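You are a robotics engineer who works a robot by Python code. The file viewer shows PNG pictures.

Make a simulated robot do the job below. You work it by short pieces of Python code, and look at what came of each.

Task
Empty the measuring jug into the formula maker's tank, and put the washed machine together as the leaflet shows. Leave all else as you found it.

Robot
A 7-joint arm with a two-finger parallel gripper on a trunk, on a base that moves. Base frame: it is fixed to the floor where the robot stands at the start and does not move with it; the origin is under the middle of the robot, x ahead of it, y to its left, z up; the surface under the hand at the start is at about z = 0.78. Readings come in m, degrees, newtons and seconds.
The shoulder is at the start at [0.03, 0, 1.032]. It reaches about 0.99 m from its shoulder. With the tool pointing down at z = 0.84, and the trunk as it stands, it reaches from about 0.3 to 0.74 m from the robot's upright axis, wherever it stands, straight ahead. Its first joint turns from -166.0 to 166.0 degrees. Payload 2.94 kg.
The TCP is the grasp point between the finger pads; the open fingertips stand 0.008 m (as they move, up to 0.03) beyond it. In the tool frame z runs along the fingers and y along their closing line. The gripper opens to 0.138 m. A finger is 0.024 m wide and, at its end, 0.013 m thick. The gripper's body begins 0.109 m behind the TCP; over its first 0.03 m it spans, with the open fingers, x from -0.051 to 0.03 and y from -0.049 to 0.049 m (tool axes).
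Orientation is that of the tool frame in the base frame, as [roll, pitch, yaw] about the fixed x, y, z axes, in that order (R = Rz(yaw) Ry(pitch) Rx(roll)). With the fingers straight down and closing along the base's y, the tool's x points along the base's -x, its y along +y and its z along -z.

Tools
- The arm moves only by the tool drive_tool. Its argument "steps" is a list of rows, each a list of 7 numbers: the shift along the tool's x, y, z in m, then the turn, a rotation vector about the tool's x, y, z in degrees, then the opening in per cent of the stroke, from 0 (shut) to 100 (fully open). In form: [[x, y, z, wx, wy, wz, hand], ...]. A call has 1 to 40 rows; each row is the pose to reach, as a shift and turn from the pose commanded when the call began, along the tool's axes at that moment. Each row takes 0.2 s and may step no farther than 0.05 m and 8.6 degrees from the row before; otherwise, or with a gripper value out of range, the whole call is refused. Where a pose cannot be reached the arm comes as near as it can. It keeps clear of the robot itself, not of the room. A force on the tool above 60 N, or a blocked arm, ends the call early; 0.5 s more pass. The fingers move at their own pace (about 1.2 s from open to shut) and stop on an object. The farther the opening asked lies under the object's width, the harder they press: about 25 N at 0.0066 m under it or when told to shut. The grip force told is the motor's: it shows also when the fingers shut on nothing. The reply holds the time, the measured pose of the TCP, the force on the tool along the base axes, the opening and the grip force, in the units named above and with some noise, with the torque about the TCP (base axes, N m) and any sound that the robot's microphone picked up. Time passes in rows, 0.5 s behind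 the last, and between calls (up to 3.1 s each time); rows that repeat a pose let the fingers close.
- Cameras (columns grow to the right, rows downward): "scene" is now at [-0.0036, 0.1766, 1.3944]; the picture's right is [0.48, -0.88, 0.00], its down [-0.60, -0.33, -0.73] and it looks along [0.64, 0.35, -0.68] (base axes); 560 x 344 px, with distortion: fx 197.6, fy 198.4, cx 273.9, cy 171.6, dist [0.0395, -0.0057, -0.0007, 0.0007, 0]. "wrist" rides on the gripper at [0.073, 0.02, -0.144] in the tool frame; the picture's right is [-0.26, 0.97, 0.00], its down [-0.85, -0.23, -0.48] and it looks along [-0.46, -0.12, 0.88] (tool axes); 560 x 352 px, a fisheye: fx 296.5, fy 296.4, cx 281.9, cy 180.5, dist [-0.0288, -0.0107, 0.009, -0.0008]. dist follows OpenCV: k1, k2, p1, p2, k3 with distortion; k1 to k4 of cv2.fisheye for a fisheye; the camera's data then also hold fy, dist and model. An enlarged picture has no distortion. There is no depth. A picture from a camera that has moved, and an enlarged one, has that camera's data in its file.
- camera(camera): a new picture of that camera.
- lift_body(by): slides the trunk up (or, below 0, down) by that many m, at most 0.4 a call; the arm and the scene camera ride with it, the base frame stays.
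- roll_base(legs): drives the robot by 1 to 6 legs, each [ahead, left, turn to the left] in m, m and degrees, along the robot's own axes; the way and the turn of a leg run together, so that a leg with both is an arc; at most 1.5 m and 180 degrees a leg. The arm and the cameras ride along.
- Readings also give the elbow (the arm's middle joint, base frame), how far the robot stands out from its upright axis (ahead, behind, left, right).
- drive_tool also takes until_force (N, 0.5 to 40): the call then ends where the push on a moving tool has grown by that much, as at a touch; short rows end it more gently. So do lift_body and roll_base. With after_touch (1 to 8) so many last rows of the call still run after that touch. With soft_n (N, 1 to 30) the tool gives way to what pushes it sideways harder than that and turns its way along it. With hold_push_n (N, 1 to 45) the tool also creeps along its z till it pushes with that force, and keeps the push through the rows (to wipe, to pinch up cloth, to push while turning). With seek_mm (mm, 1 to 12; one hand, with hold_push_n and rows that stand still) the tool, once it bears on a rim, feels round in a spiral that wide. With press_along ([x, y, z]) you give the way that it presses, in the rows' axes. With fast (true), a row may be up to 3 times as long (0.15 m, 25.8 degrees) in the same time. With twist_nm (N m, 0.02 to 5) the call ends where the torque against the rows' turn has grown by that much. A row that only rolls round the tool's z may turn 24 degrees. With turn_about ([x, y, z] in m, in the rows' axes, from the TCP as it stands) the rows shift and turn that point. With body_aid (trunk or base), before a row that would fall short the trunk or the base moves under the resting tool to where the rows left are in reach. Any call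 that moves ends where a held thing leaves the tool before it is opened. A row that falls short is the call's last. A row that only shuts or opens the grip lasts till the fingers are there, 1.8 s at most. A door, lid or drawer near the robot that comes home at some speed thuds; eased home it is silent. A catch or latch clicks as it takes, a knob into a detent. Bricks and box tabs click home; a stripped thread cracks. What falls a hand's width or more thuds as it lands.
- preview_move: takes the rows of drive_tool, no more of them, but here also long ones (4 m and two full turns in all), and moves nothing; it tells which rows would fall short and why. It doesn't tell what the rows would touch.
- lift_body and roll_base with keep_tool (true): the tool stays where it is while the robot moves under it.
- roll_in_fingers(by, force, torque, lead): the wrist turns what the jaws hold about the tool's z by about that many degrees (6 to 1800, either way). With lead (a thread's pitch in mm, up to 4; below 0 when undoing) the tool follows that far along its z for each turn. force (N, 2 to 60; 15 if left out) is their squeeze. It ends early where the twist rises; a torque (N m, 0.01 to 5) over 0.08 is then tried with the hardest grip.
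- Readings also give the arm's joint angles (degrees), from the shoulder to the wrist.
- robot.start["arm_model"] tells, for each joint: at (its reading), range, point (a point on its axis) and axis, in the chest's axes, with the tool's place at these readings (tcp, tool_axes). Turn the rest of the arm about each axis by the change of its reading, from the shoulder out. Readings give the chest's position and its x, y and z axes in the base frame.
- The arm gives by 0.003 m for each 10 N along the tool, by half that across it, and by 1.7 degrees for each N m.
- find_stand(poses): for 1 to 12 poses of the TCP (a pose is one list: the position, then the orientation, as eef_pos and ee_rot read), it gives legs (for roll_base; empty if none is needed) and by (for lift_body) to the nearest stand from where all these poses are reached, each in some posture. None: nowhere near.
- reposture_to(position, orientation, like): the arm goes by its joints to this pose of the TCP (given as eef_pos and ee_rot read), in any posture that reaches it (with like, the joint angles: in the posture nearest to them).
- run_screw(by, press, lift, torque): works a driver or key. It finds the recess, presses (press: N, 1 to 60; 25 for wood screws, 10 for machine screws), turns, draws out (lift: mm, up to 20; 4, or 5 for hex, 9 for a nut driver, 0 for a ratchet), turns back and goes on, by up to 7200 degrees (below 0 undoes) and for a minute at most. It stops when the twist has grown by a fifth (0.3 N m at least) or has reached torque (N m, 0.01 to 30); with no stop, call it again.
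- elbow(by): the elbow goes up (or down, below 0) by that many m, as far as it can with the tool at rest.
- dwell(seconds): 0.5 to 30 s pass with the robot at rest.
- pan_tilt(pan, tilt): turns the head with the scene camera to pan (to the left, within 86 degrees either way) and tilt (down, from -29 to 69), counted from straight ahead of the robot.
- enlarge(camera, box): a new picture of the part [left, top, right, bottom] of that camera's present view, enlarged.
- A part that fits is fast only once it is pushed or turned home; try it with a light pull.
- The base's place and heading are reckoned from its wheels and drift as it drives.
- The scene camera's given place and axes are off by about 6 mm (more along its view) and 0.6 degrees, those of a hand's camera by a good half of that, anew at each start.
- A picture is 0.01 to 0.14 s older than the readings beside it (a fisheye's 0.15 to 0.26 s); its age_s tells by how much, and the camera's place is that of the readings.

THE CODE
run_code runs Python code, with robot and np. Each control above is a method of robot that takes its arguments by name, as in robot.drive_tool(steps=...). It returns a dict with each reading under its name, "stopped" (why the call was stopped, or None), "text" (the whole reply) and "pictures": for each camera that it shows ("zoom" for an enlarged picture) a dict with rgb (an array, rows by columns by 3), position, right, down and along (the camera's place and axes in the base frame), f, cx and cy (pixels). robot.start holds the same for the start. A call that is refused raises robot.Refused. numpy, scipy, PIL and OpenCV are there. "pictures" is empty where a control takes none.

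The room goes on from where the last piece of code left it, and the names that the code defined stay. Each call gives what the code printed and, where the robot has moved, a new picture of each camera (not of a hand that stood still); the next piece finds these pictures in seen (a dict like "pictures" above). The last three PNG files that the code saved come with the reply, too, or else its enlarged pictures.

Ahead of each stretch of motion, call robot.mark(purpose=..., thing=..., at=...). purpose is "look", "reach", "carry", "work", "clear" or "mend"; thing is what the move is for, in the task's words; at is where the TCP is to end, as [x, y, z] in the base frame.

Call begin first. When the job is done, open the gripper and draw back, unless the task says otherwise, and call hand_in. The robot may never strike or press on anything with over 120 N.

Request:
begin()

```text
The code runs in /workdir/runs/start0.
clock: 0.0
eef_pos: [0.3458, 0.2754, 1.0745]
ee_rot: [180.0, 0.1, -179.9]
contact_force: [-0.3, -0.4, -0.5]
wrist_torque: [-0.01, 0.04, -0.01]
opening: 0.1379
finger_force: 0.1
joint angles: [-24.8, 5.7, 17.9, 96.7, -1.8, 77.9, 43.0]
elbow: [0.0887, 0.0377, 1.3867]
trunk travel left (down, up): [-0.252, 0.202]
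robot x, y, heading: [-0.0015, 0.0024, 0.1]
stands out: [0.395, 0.283, 0.368, 0.283]
chest position: [0.0005, -0.0002, 1.0321]
chest axes: [[1.0, 0.0, 0.0], [0.0, 1.0, 0.0], [0.0, 0.0, 1.0]]
head pan, tilt: [28.6, 43.1]
at 0 s; pictures: scene, wrist
```

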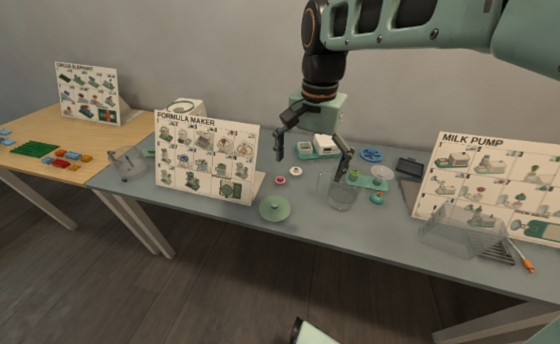

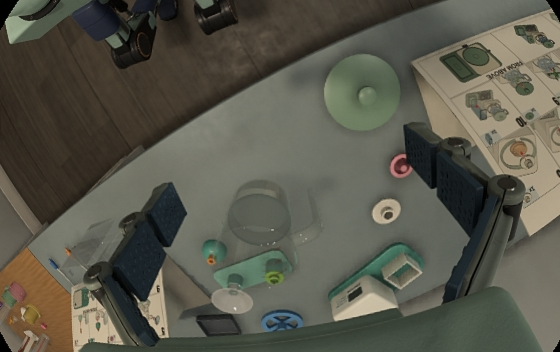

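```python
r=robot.enlarge(camera="scene", box=[145,100,275,215])
print(r['text'])
print(robot.start.keys())
print(robot.start['arm_model'])
```

```text
3.01 times; it has an f, cx and cy of its own
dict_keys(['stopped', 'text', 'clock', 'eef_pos', 'ee_rot', 'contact_force', 'wrist_torque', 'opening', 'finger_force', 'joint angles', 'elbow', 'trunk travel left (down, up)', 'robot x, y, heading', 'stands out', 'chest position', 'chest axes', 'head pan, tilt', 'pictures', 'arm_model'])
{'at': [-24.76, 5.69, 17.91, 96.73, -1.79, 77.86, 42.97], 'range': [[-164.0, 164.0], [-84.0, 118.0], [-147.0, 147.0], [2.0, 147.0], [-164.0, 164.0], [-115.0, 115.0], [-172.0, 172.0]], 'point': [[0.03, 0.0, -0.14], [0.03, 0.0, 0.0], [0.0397, 0.0045, 0.1075], [0.0874, 0.0381, 0.355], [0.1736, 0.1168, 0.3648], [0.3438, 0.2754, 0.3148], [0.3438, 0.2754, 0.2448]], 'axis': [[0.0, 0.0, -1.0], [-0.4189, 0.908, 0.0], [0.0901, 0.0416, 0.9951], [-0.6764, 0.7359, 0.0305], [0.7154, 0.6663, -0.2104], [-0.6816, 0.7318, 0.0], [-0.0001, -0.0001, -1.0]], 'slides': [False, False, False, False, False, False, False], 'tcp': [0.3438, 0.2754, 0.0428], 'tool_axes': [[-1.0, 0.0, 0.0001], [0.0, 1.0, -0.0001], [-0.0001, -0.0001, -1.0]]}
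at 0 s; pictures: 002_zoom.png
```

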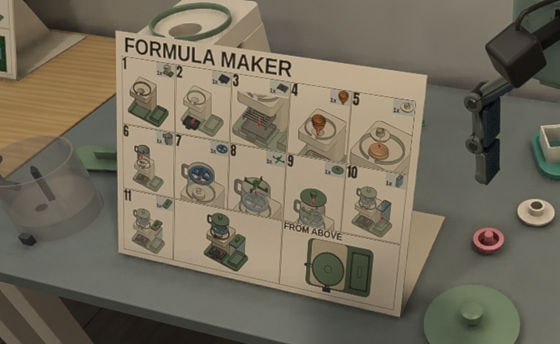

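```python
from PIL import Image
import cv2
def zoom(cam, box, name=None, up=2):
    r=robot.enlarge(camera=cam, box=box)
    p=r['pictures']['zoom']
    if name:
        im=Image.fromarray(p['rgb']); im=im.resize((im.width*up, im.height*up), Image.LANCZOS); im.save(name)
    return p
zoom('scene',[152,115,212,152],'a.png')
zoom('scene',[198,120,258,157],'b.png')
zoom('scene',[152,140,212,177],'c.png')
```

```text
at 0 s; pictures: a.png, b.png, c.png
```

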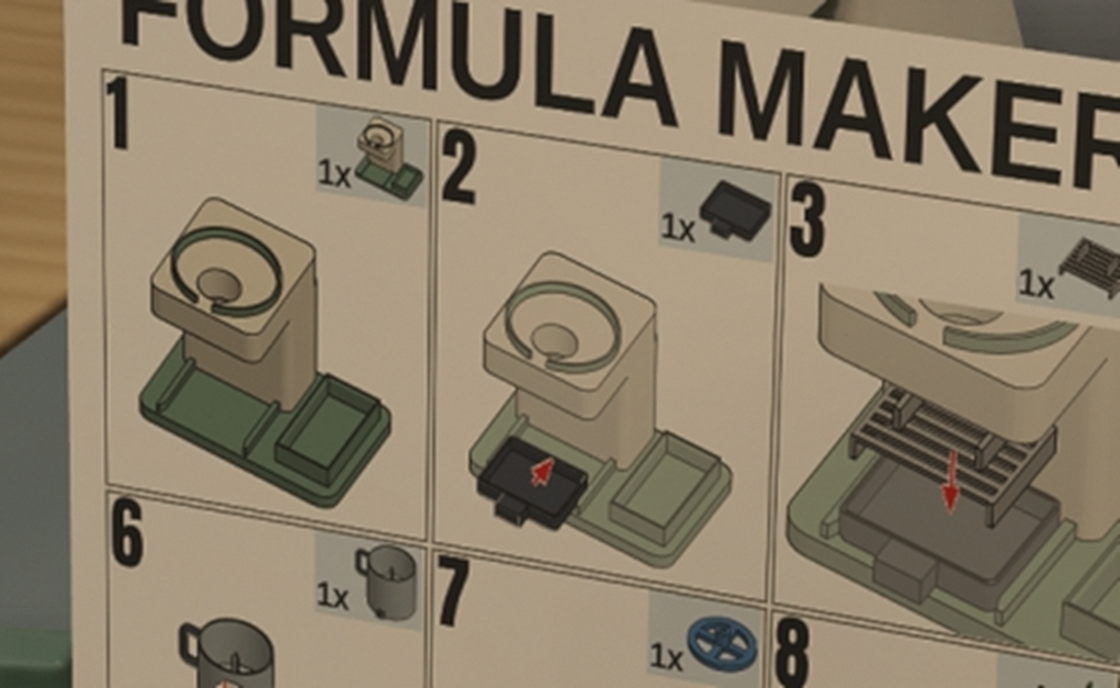

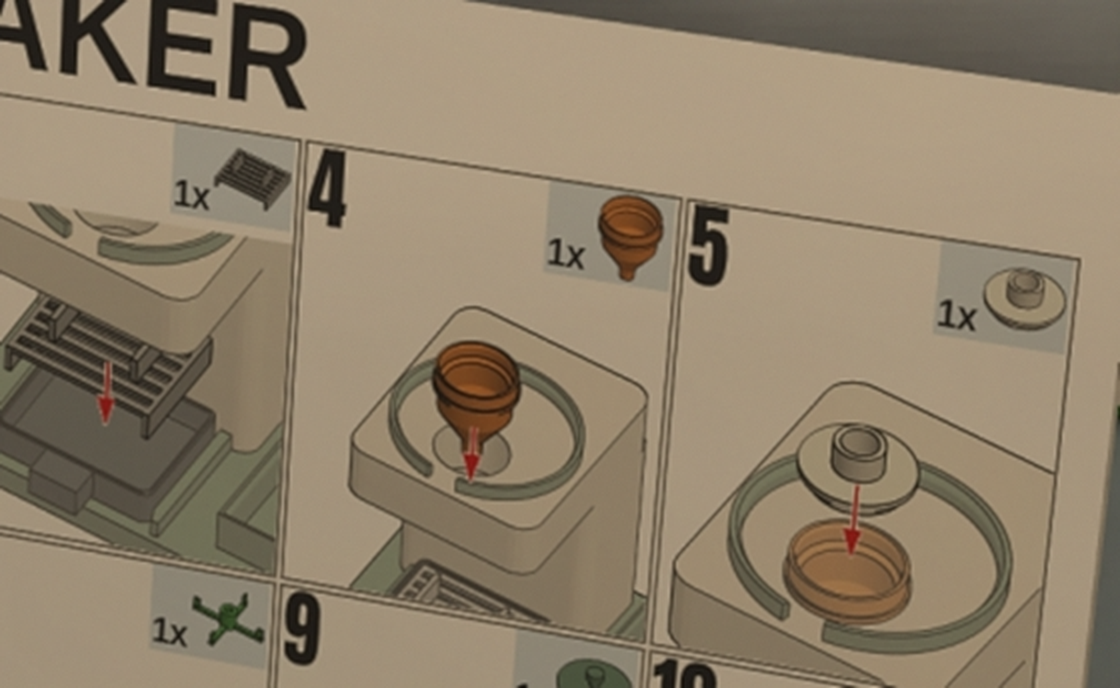

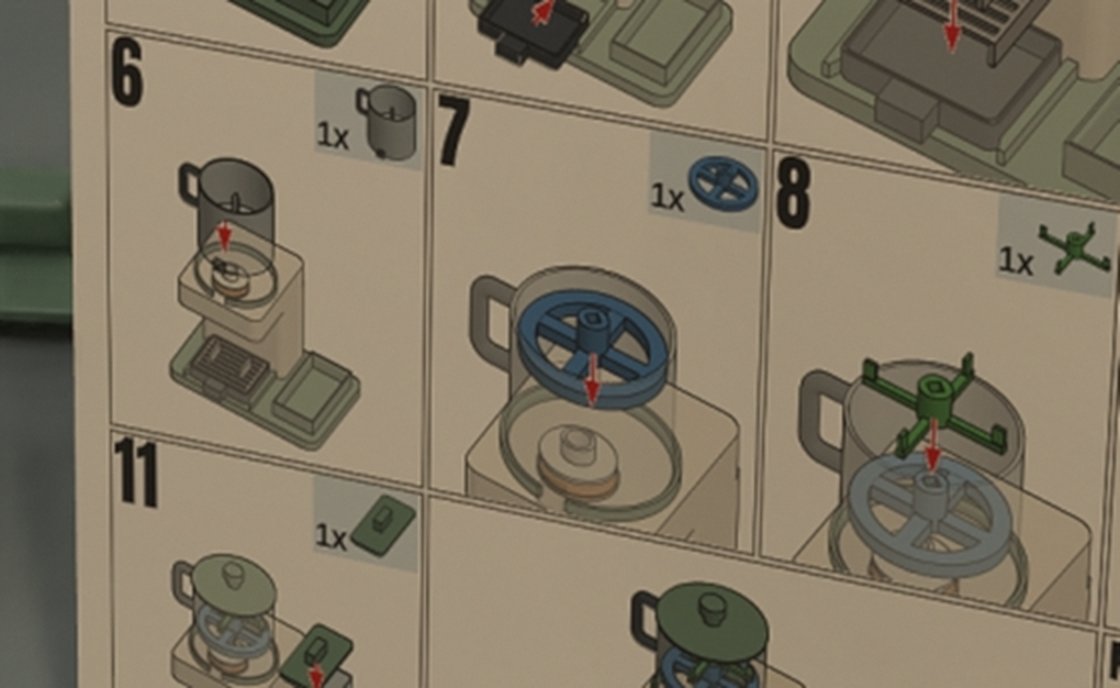

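```python
zoom('scene',[198,147,258,184],'a.png')
zoom('scene',[152,162,212,199],'b.png')
zoom('scene',[198,170,258,207],'c.png')
```

```text
at 0 s; pictures: a.png, b.png, c.png
```

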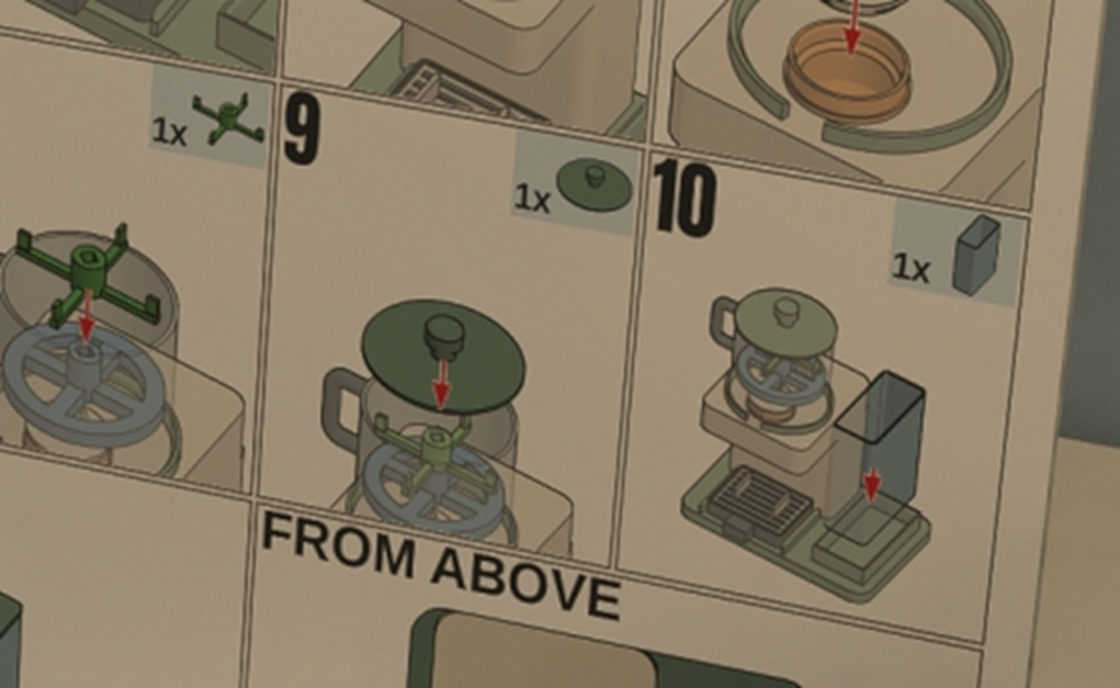

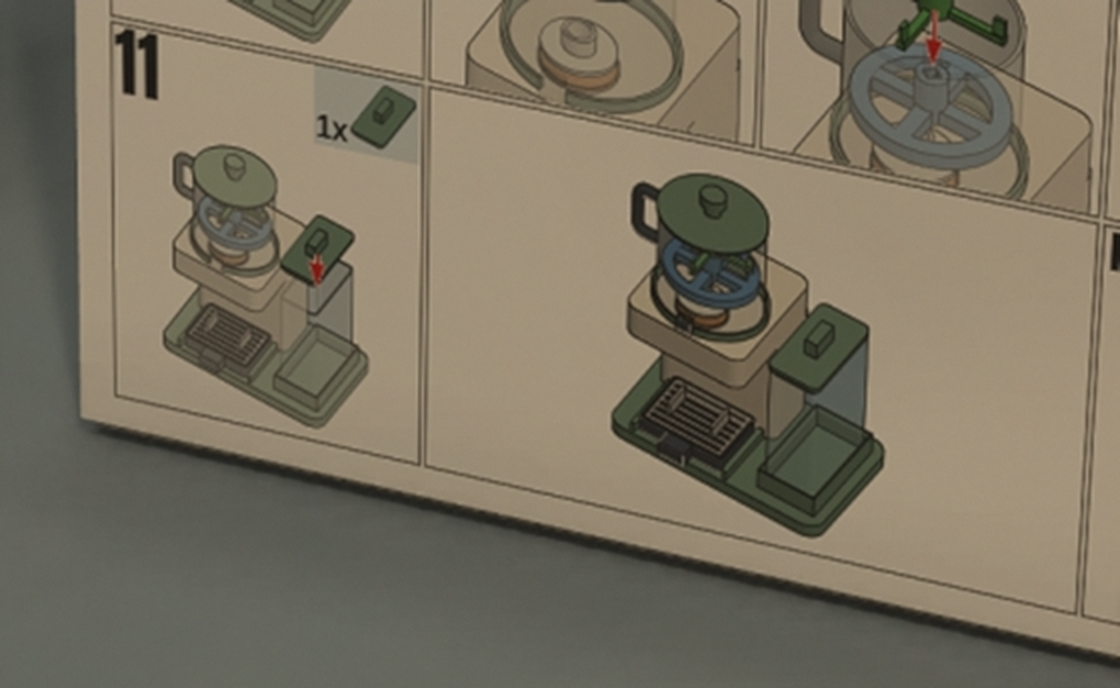

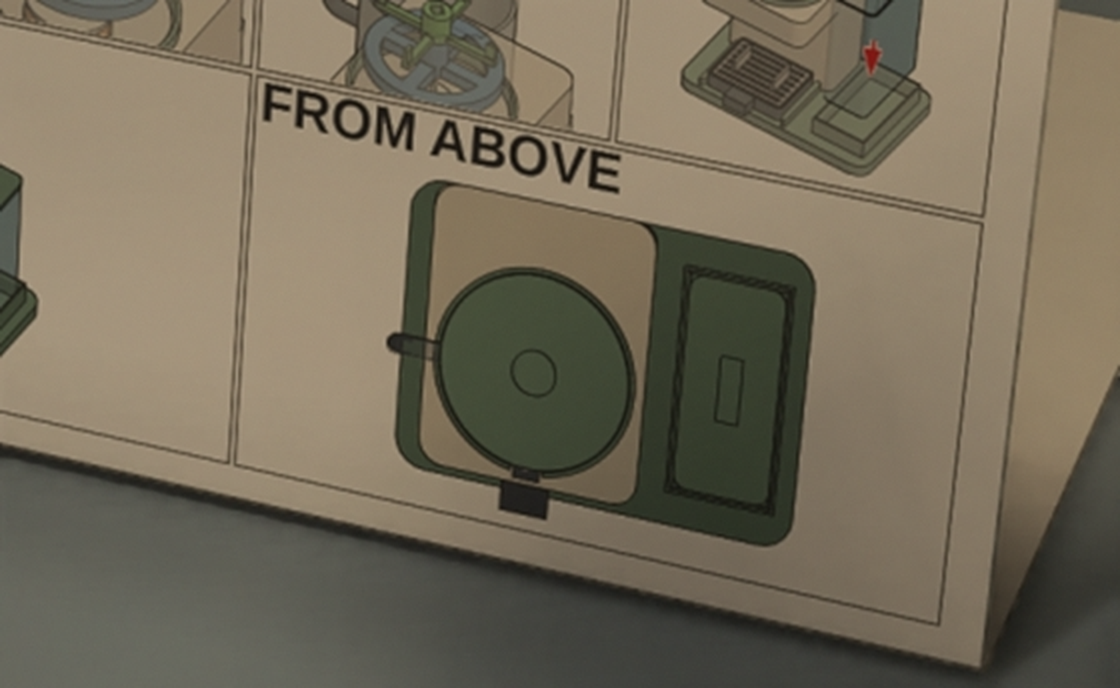

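```python
zoom('scene',[80,85,220,200],'a.png')
zoom('scene',[250,125,410,230],'b.png')
zoom('scene',[385,140,560,290],'c.png')
```

```text
at 0 s; pictures: a.png, b.png, c.png
```

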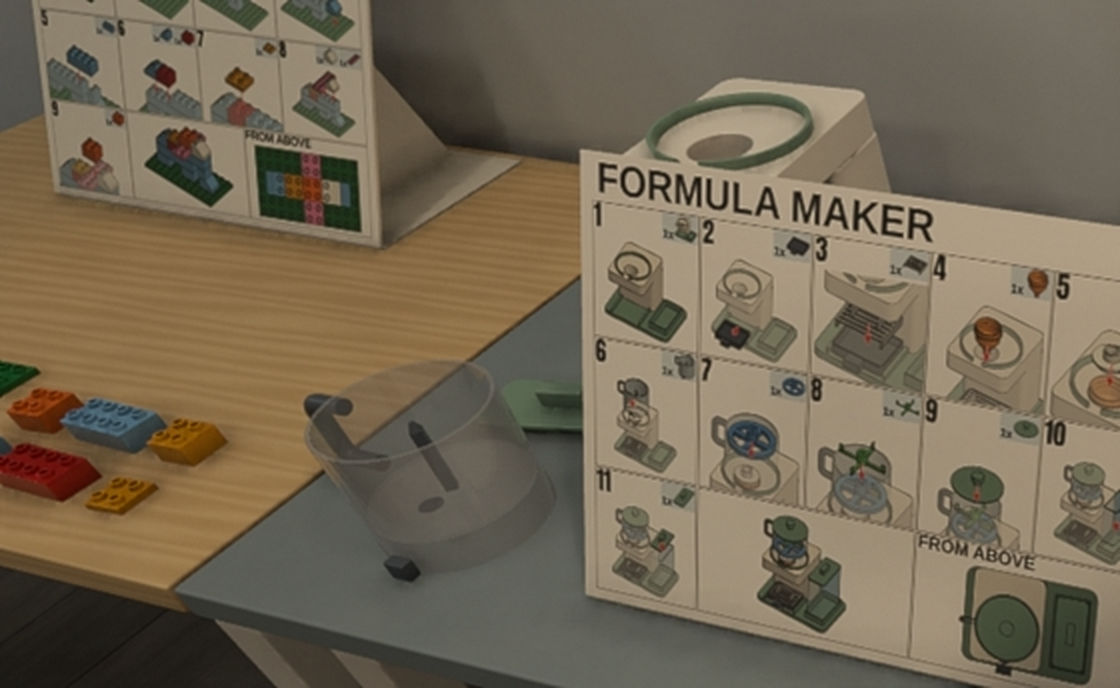

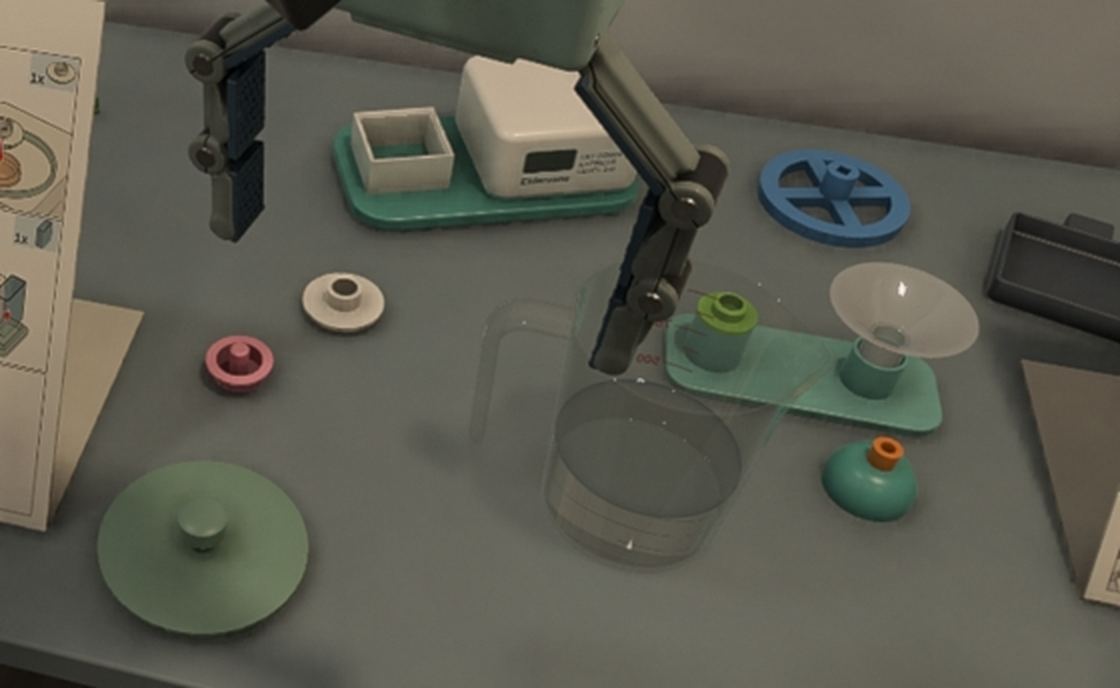

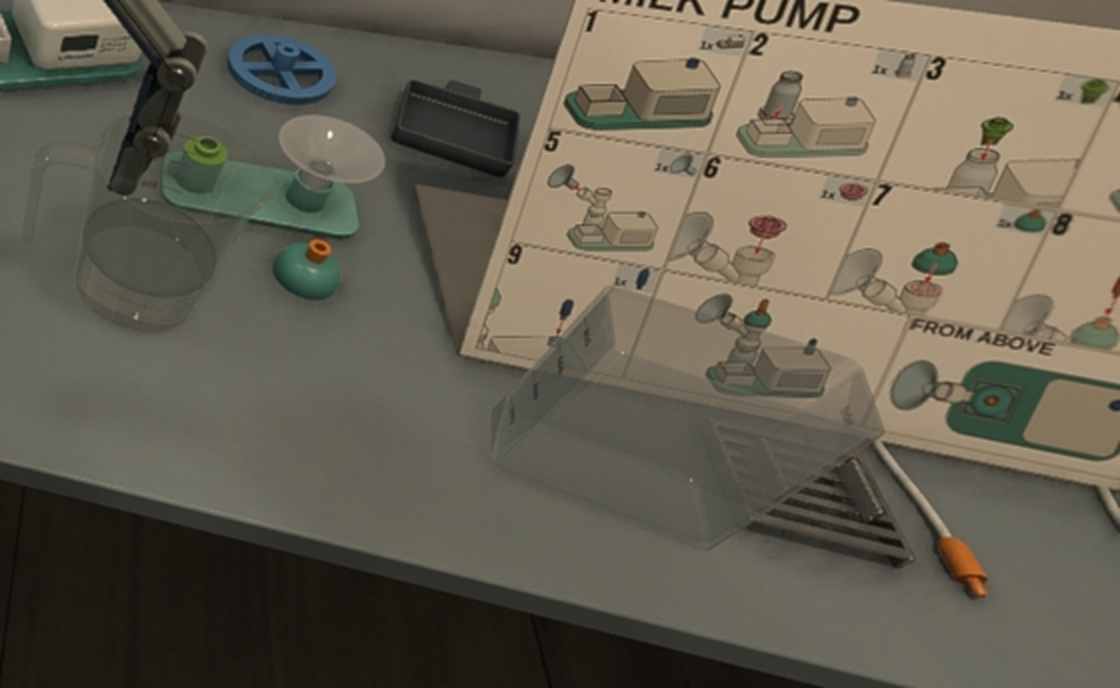

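```python
from scipy.spatial.transform import Rotation as Rot
S0=robot.start['pictures']
for k,p in S0.items():
    print(k,{a:(b if a!='rgb' else b.shape) for a,b in p.items()})
def ray(p,u,v):
    f=p.get('f',p.get('fx')); fy=p.get('fy',f)
    K=np.array([[f,0,p['cx']],[0,fy,p['cy']],[0,0,1.]])
    pt=np.array([[[u,v]]],float)
    if p.get('dist') is not None:
        if 'fish' in str(p.get('model')):
            n=cv2.fisheye.undistortPoints(pt,K,np.array(p['dist'],float))[0,0]
        else:
            n=cv2.undistortPoints(pt,K,np.array(p['dist'],float))[0,0]
    else:
        n=[(u-p['cx'])/f,(v-p['cy'])/fy]
    d=n[0]*np.array(p['right'])+n[1]*np.array(p['down'])+np.array(p['along'])
    return np.array(p['position'],float), d/np.linalg.norm(d)
def onz(p,u,v,z):
    o,d=ray(p,u,v); return o+d*(z-o[2])/d[2]
def proj(p,X):
    X=np.atleast_2d(np.array(X,float))-np.array(p['position'])
    c=np.stack([X@np.array(p['right']),X@np.array(p['down']),X@np.array(p['along'])],1)
    f=p.get('f',p.get('fx')); fy=p.get('fy',f)
    K=np.array([[f,0,p['cx']],[0,fy,p['cy']],[0,0,1.]])
    if p.get('dist') is not None:
        if 'fish' in str(p.get('model')):
            return cv2.fisheye.projectPoints(c[None],np.zeros(3),np.zeros(3),K,np.array(p['dist'],float))[0][0]
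        return cv2.projectPoints(c,np.zeros(3),np.zeros(3),K,np.array(p['dist'],float))[0][:,0]
    return np.stack([f*c[:,0]/c[:,2]+p['cx'],fy*c[:,1]/c[:,2]+p['cy']],1)
def tri(obs):
    A=np.zeros((3,3));b=np.zeros(3);rs=[]
    for p,u,v in obs:
        o,d=ray(p,u,v);M=np.eye(3)-np.outer(d,d);A+=M;b+=M@o;rs.append((o,M))
    X=np.linalg.solve(A,b)
    return X,[round(float(np.linalg.norm(M@(X-o))),4) for o,M in rs]
np.set_printoptions(precision=4,suppress=True)
s=S0['scene'];w=S0['wrist']
print('lid knob',tri([(s,275,204.5),(w,367,95.5)]))
print('white cap',tri([(s,295.5,169),(w,390,213)]))
print('orange nub',tri([(s,379,193),(w,211,261)]))
for n,(u,v) in dict(tableFL=(85,185),tableF=(300,238),tableF2=(540,294),cont=(133,172),leafL=(156,185),leafR=(250,206),leafback=(265,172),tank=(450,245),grate=(500,255),tray=(411,167),wheel=(371,156),jug=(341,203),back=(400,148),back2=(270,127)).items():
    print(n,onz(s,u,v,0.78))
Image.fromarray(w['rgb']).resize((1120,704),Image.LANCZOS).save('a.png')
Image.fromarray(s['rgb']).resize((1680,1032),Image.LANCZOS).save('b.png')
```

```text
scene {'position': array([-0.0036,  0.1766,  1.3944]), 'right': array([ 0.478 , -0.8783,  0.    ]), 'down': array([-0.6007, -0.3269, -0.7296]), 'along': array([ 0.6408,  0.3488, -0.6839]), 'f': 197.6, 'cx': 273.9, 'cy': 171.6, 'fy': 198.4, 'dist': array([ 0.0395, -0.0057, -0.0007,  0.0007,  0.    ]), 'model': 'radial', 'age_s': 0.053, 'rgb': (344, 560, 3)}
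wrist {'position': array([0.2707, 0.2943, 1.2183]), 'right': array([2.622e-01, 9.650e-01, 5.000e-04]), 'down': array([ 0.849 , -0.2309,  0.4753]), 'along': array([ 0.4587, -0.1242, -0.8798]), 'f': 296.5, 'cx': 281.9, 'cy': 180.5, 'fy': 296.4, 'dist': array([-0.0288, -0.0107,  0.009 , -0.0008]), 'model': 'fisheye', 'age_s': 0.182, 'rgb': (352, 560, 3)}
lid knob (array([0.3775, 0.3829, 0.8297]), [0.003, 0.003])
white cap (array([0.5859, 0.3965, 0.8255]), [0.0034, 0.0034])
orange nub (array([0.6013, 0.0693, 0.8345]), [0.0026, 0.0026])
tableFL [0.1277 1.1364 0.78  ]
tableF [0.3301 0.2591 0.78  ]
tableF2 [ 0.493  -0.3548  0.78  ]
cont [0.2689 1.0406 0.78  ]
leafL [0.2636 0.885  0.78  ]
leafR [0.3596 0.4786 0.78  ]
leafback [0.5505 0.5242 0.78  ]
tank [ 0.5404 -0.1659  0.78  ]
grate [ 0.5753 -0.2911  0.78  ]
tray [ 0.8983 -0.0463  0.78  ]
wheel [0.8975 0.1247 0.78  ]
jug [0.5406 0.1772 0.78  ]
back [1.0339 0.008  0.78  ]
back2 [0.9011 0.6955 0.78  ]
at 0 s; pictures: a.png, b.png
```

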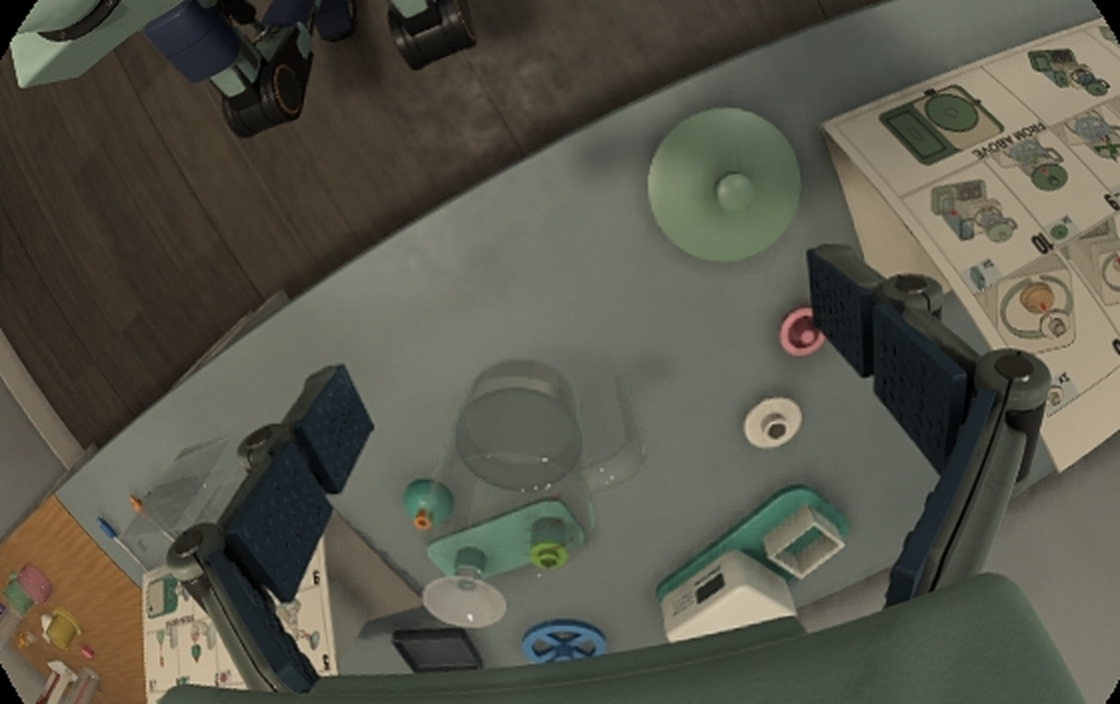

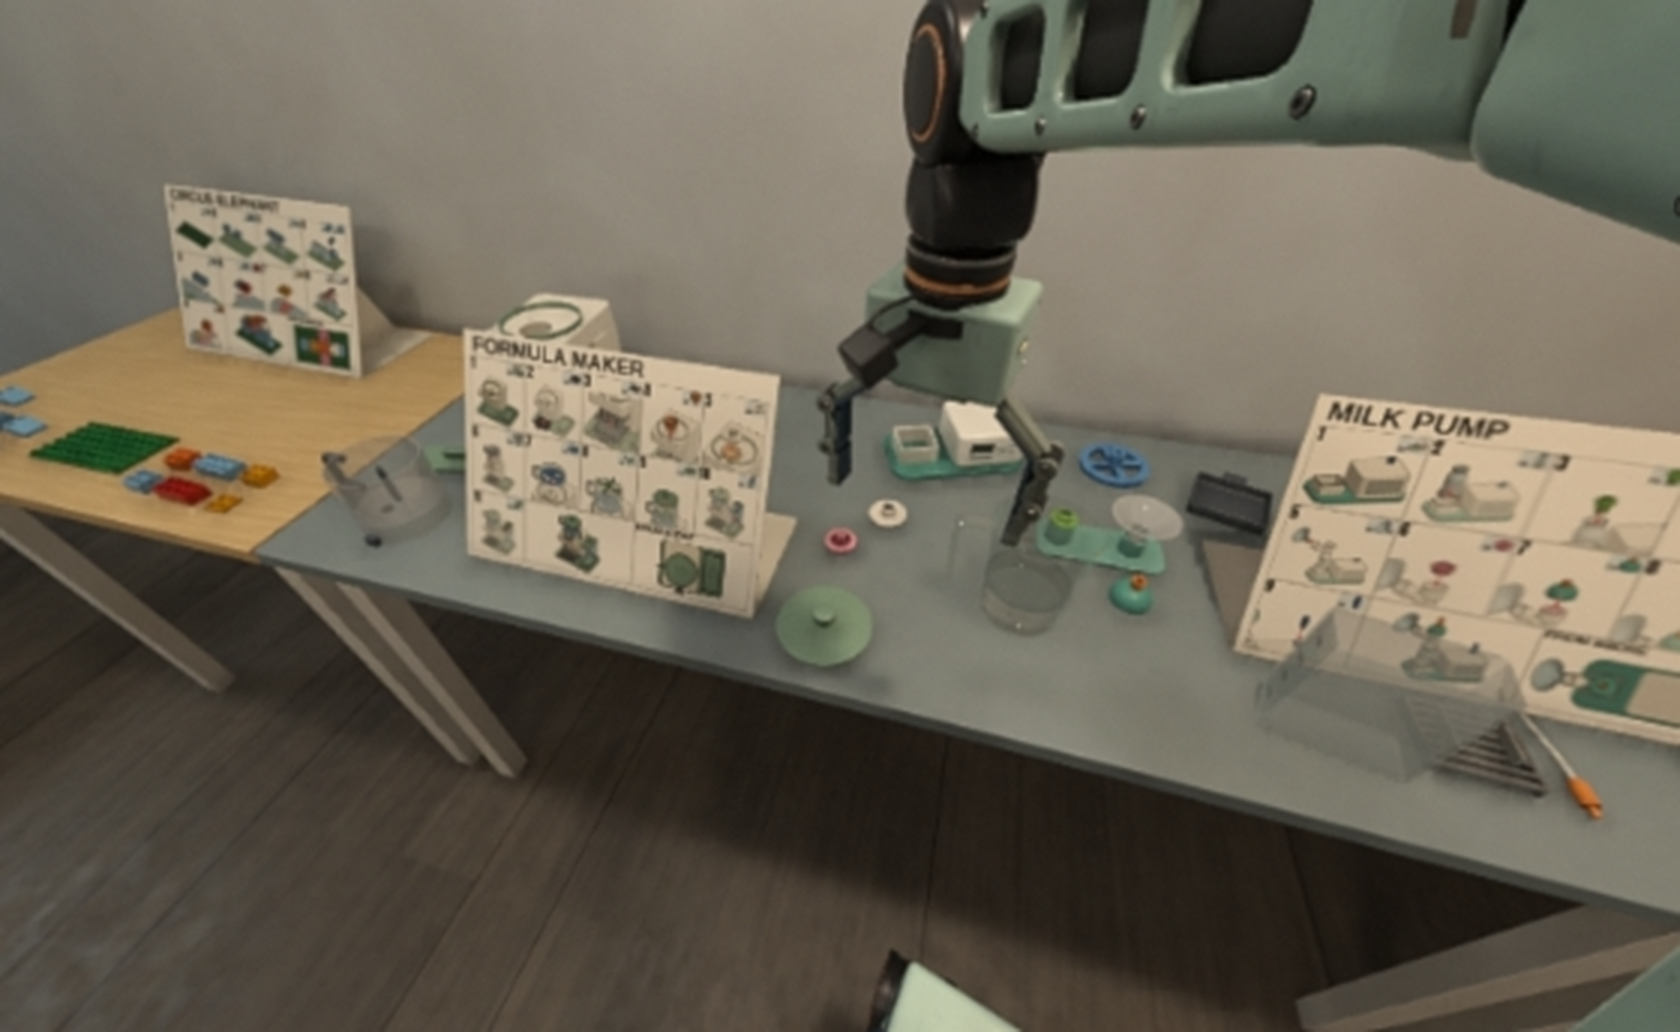

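```python
Z={}
Z['jug_s0']=zoom('scene',[305,155,375,220],'a.png')
Z['jug_w0']=zoom('wrist',[200,170,340,300],'b.png')
Z['tank_s0']=zoom('scene',[410,190,530,275],'c.png')
for k,p in Z.items(): print(k,{a:(b if a!='rgb' else b.shape) for a,b in p.items()})
```

```text
jug_s0 {'position': array([-0.0036,  0.1766,  1.3944]), 'right': array([ 0.478 , -0.8783,  0.    ]), 'down': array([-0.6007, -0.3269, -0.7296]), 'along': array([ 0.6408,  0.3488, -0.6839]), 'f': 1052.5, 'cx': -68.9, 'cy': 87.7, 'age_s': 0.053, 'rgb': (344, 560, 3)}
jug_w0 {'position': array([0.2707, 0.2943, 1.2183]), 'right': array([0.2622, 0.965 , 0.0005]), 'down': array([ 0.849 , -0.2309,  0.4753]), 'along': array([ 0.4587, -0.1242, -0.8798]), 'f': 1087.5, 'cx': 329.5, 'cy': 58.9, 'age_s': 0.182, 'rgb': (560, 560, 3)}
tank_s0 {'position': array([-0.0036,  0.1766,  1.3944]), 'right': array([ 0.478 , -0.8783,  0.    ]), 'down': array([-0.6007, -0.3269, -0.7296]), 'along': array([ 0.6408,  0.3488, -0.6839]), 'f': 819.4, 'cx': -501.0, 'cy': -73.3, 'age_s': 0.053, 'rgb': (344, 560, 3)}
at 0 s; pictures: a.png, b.png, c.png
```

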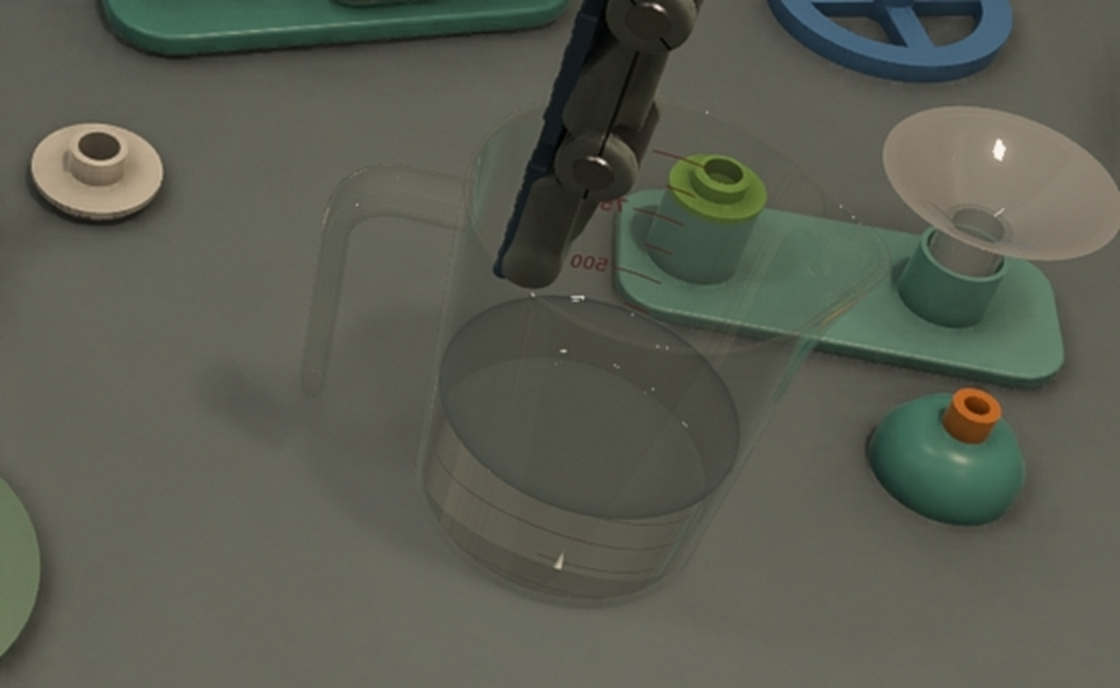

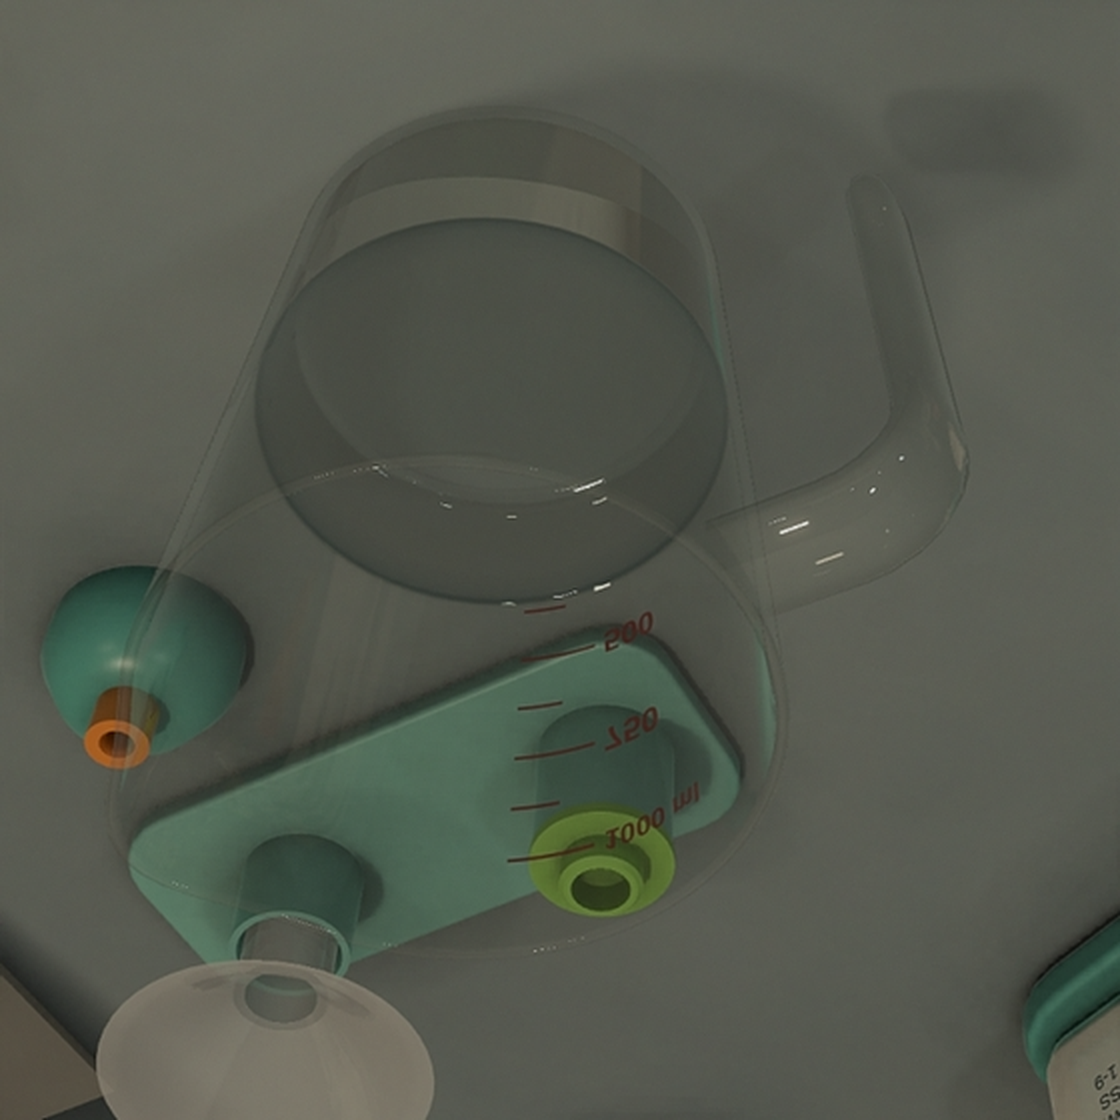

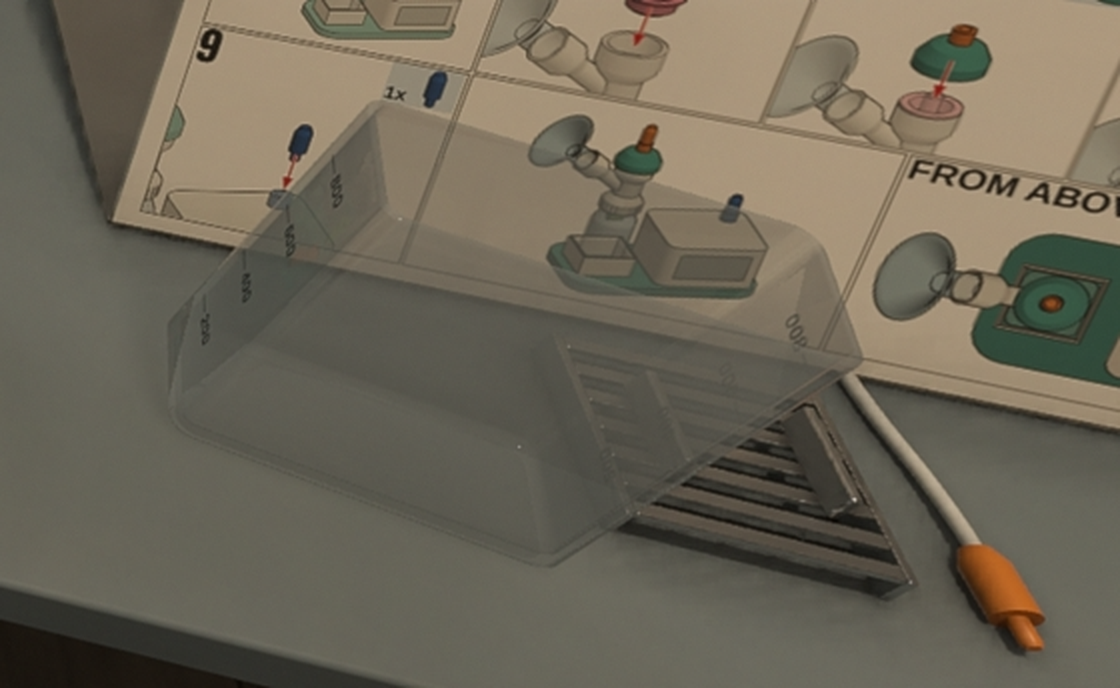

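```python
Z['mach_s0']=zoom('scene',[150,85,220,128])
Z['cont_s0']=zoom('scene',[100,138,170,190])
Z['tray_s0']=zoom('scene',[355,135,435,185])
Z['leaf_s0']=zoom('scene',[140,95,280,215])
Z['mid_s0']=zoom('scene',[250,150,330,230])
Z['lid_w0']=zoom('wrist',[310,40,440,150])
Z['cap_w0']=zoom('wrist',[350,140,440,240])
Z['tank_w0']=zoom('wrist',[30,205,150,300])
Z['tray_w0']=zoom('wrist',[185,290,315,345])
robot.mark(purpose="look", thing="formula maker and its parts behind the leaflet", at=[0.3458,0.2754,1.27])
r=robot.lift_body(by=0.195)
print(r['text'])
```

```text
clock: 2.8
eef_pos: [0.3444, 0.2762, 1.2681]
ee_rot: [180.0, 0.1, -179.9]
contact_force: [-0.7, 0.2, -0.1]
wrist_torque: [0.02, -0.03, -0.03]
opening: 0.1379
finger_force: 0.1
joint angles: [-25.1, 5.8, 17.5, 96.9, -1.8, 77.6, 42.9]
elbow: [0.089, 0.0355, 1.5812]
trunk travel left (down, up): [-0.447, 0.007]
robot x, y, heading: [-0.0015, 0.0024, 0.1]
stands out: [0.395, 0.283, 0.368, 0.283]
chest position: [-0.0017, -0.0001, 1.2288]
chest axes: [[1.0, 0.0, 0.0], [0.0, 1.0, 0.0], [0.0, 0.0, 1.0]]
head pan, tilt: [28.6, 43.1]
at 3 s; pictures: scene, wrist, 021_zoom.png, 022_zoom.png, 023_zoom.png
```

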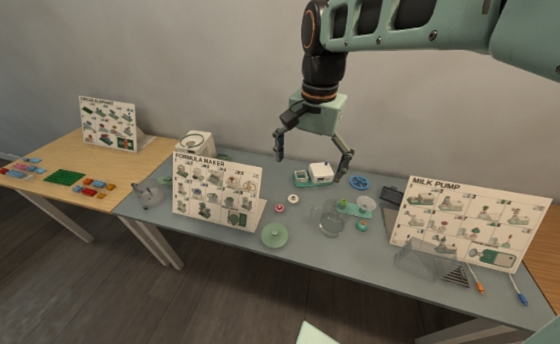

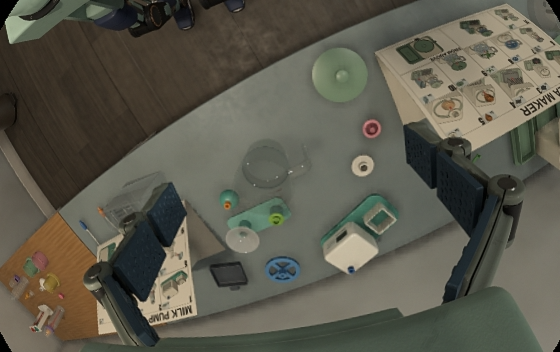

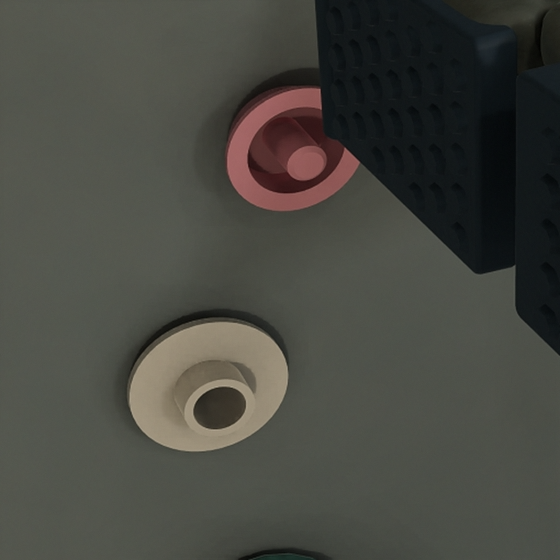

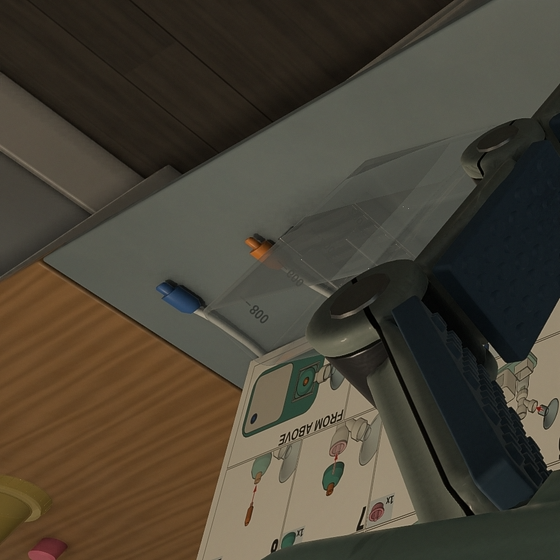

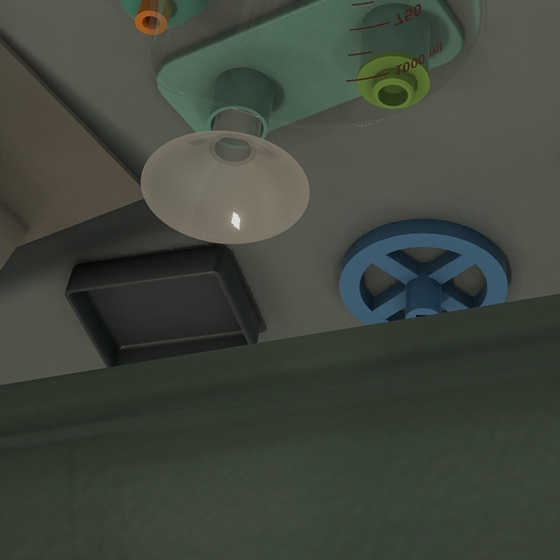

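```python
S1=dict(seen)
Z['mach_s1']=zoom('scene',[160,120,245,175],'a.png')
Z['mach_w1']=zoom('wrist',[450,90,560,200],'b.png')
Z['tank_w1']=zoom('wrist',[85,160,185,250],'c.png')
```

```text
at 3 s; pictures: a.png, b.png, c.png
```

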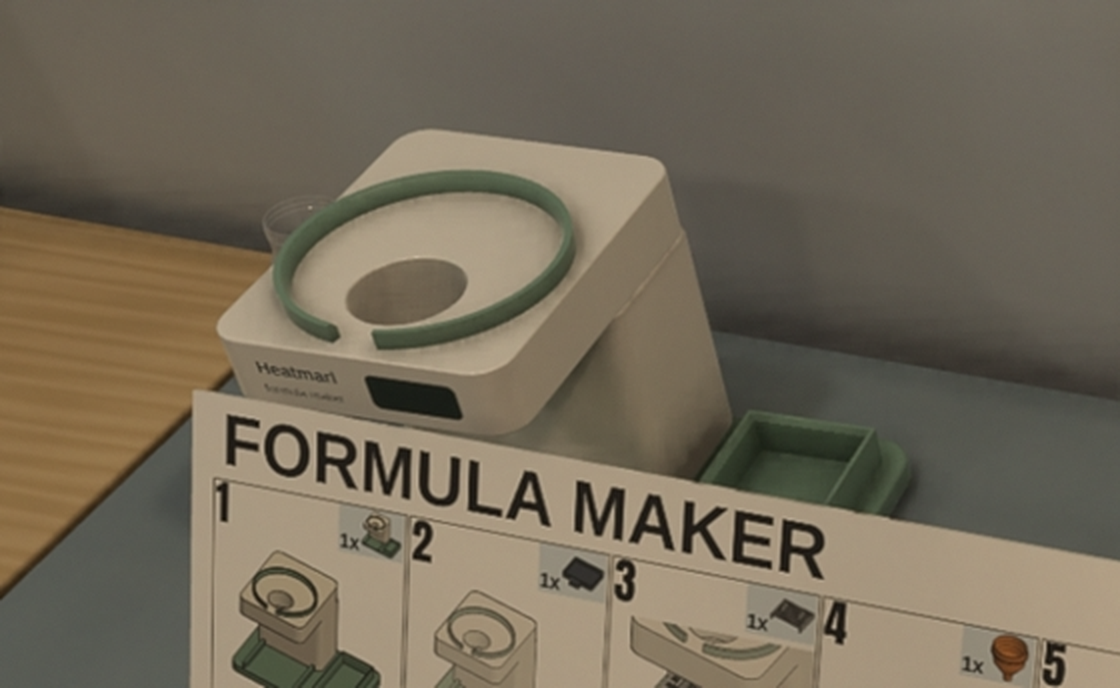

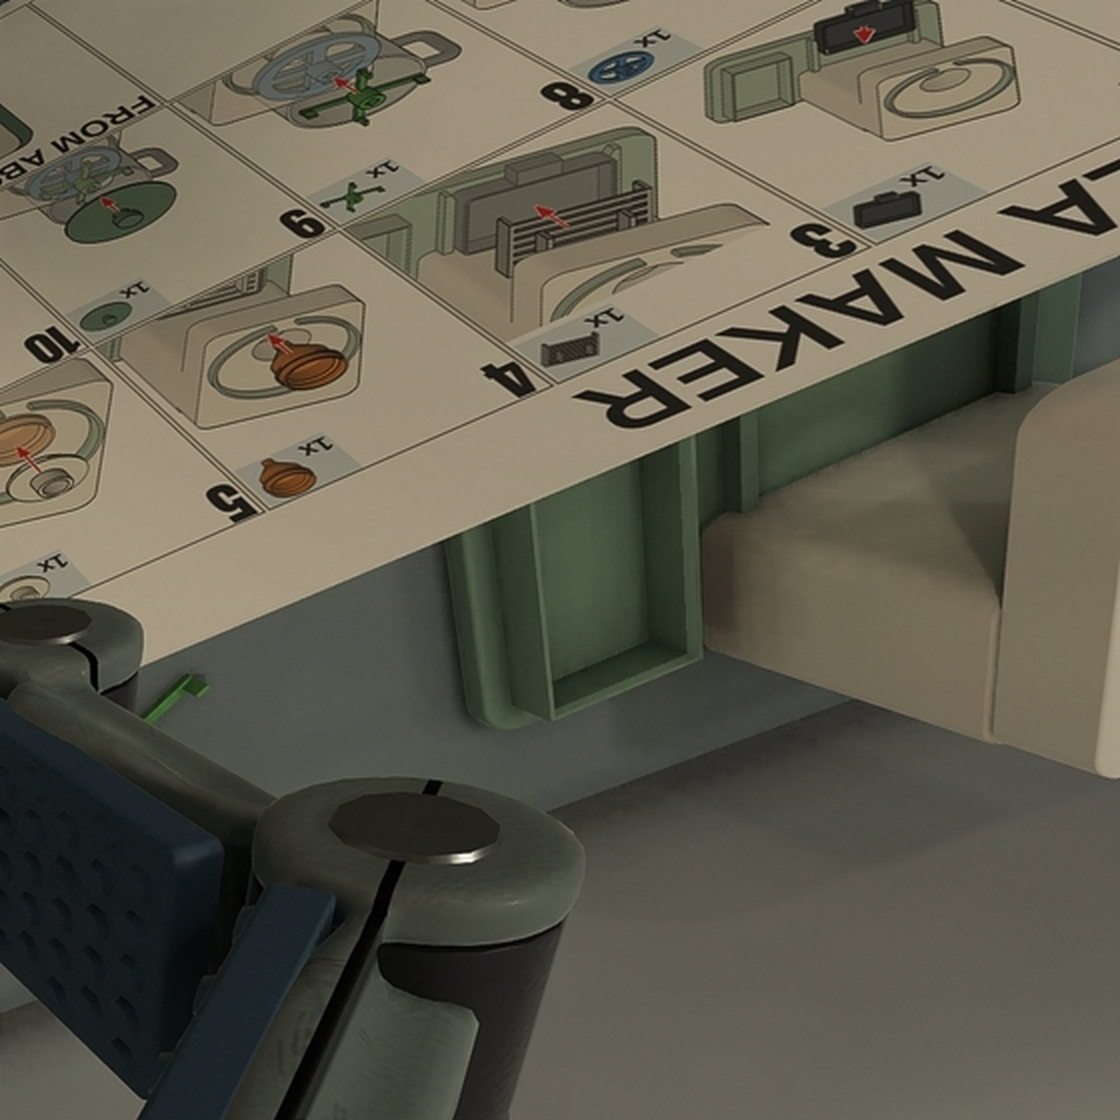

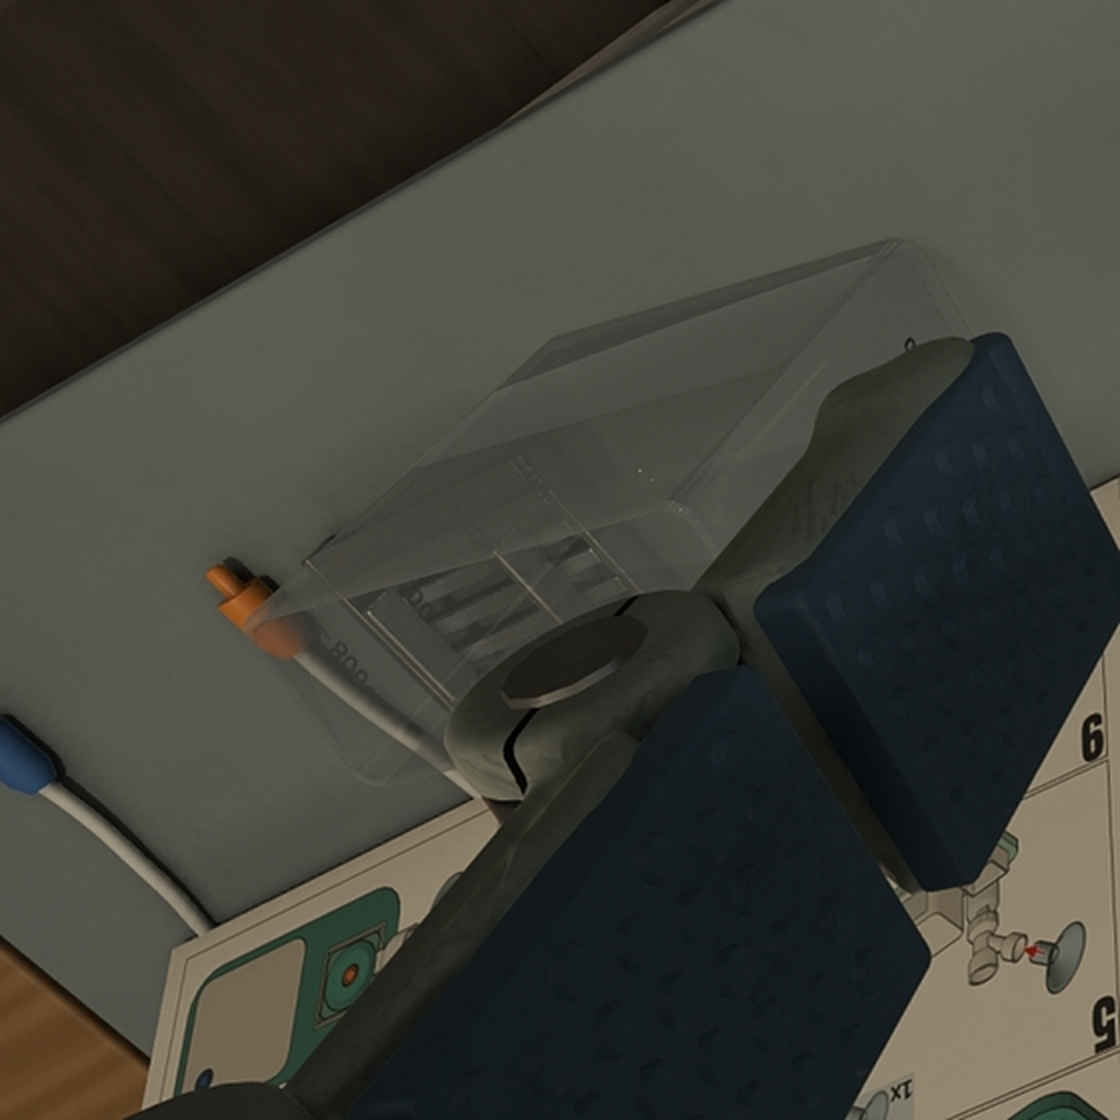

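```python
Z['jug_s1']=zoom('scene',[300,185,365,245],'a.png')
Z['jug_w1']=zoom('wrist',[215,130,325,235],'b.png')
Z['tank_s1']=zoom('scene',[385,228,485,295],'c.png')
```

```text
at 3 s; pictures: a.png, b.png, c.png
```

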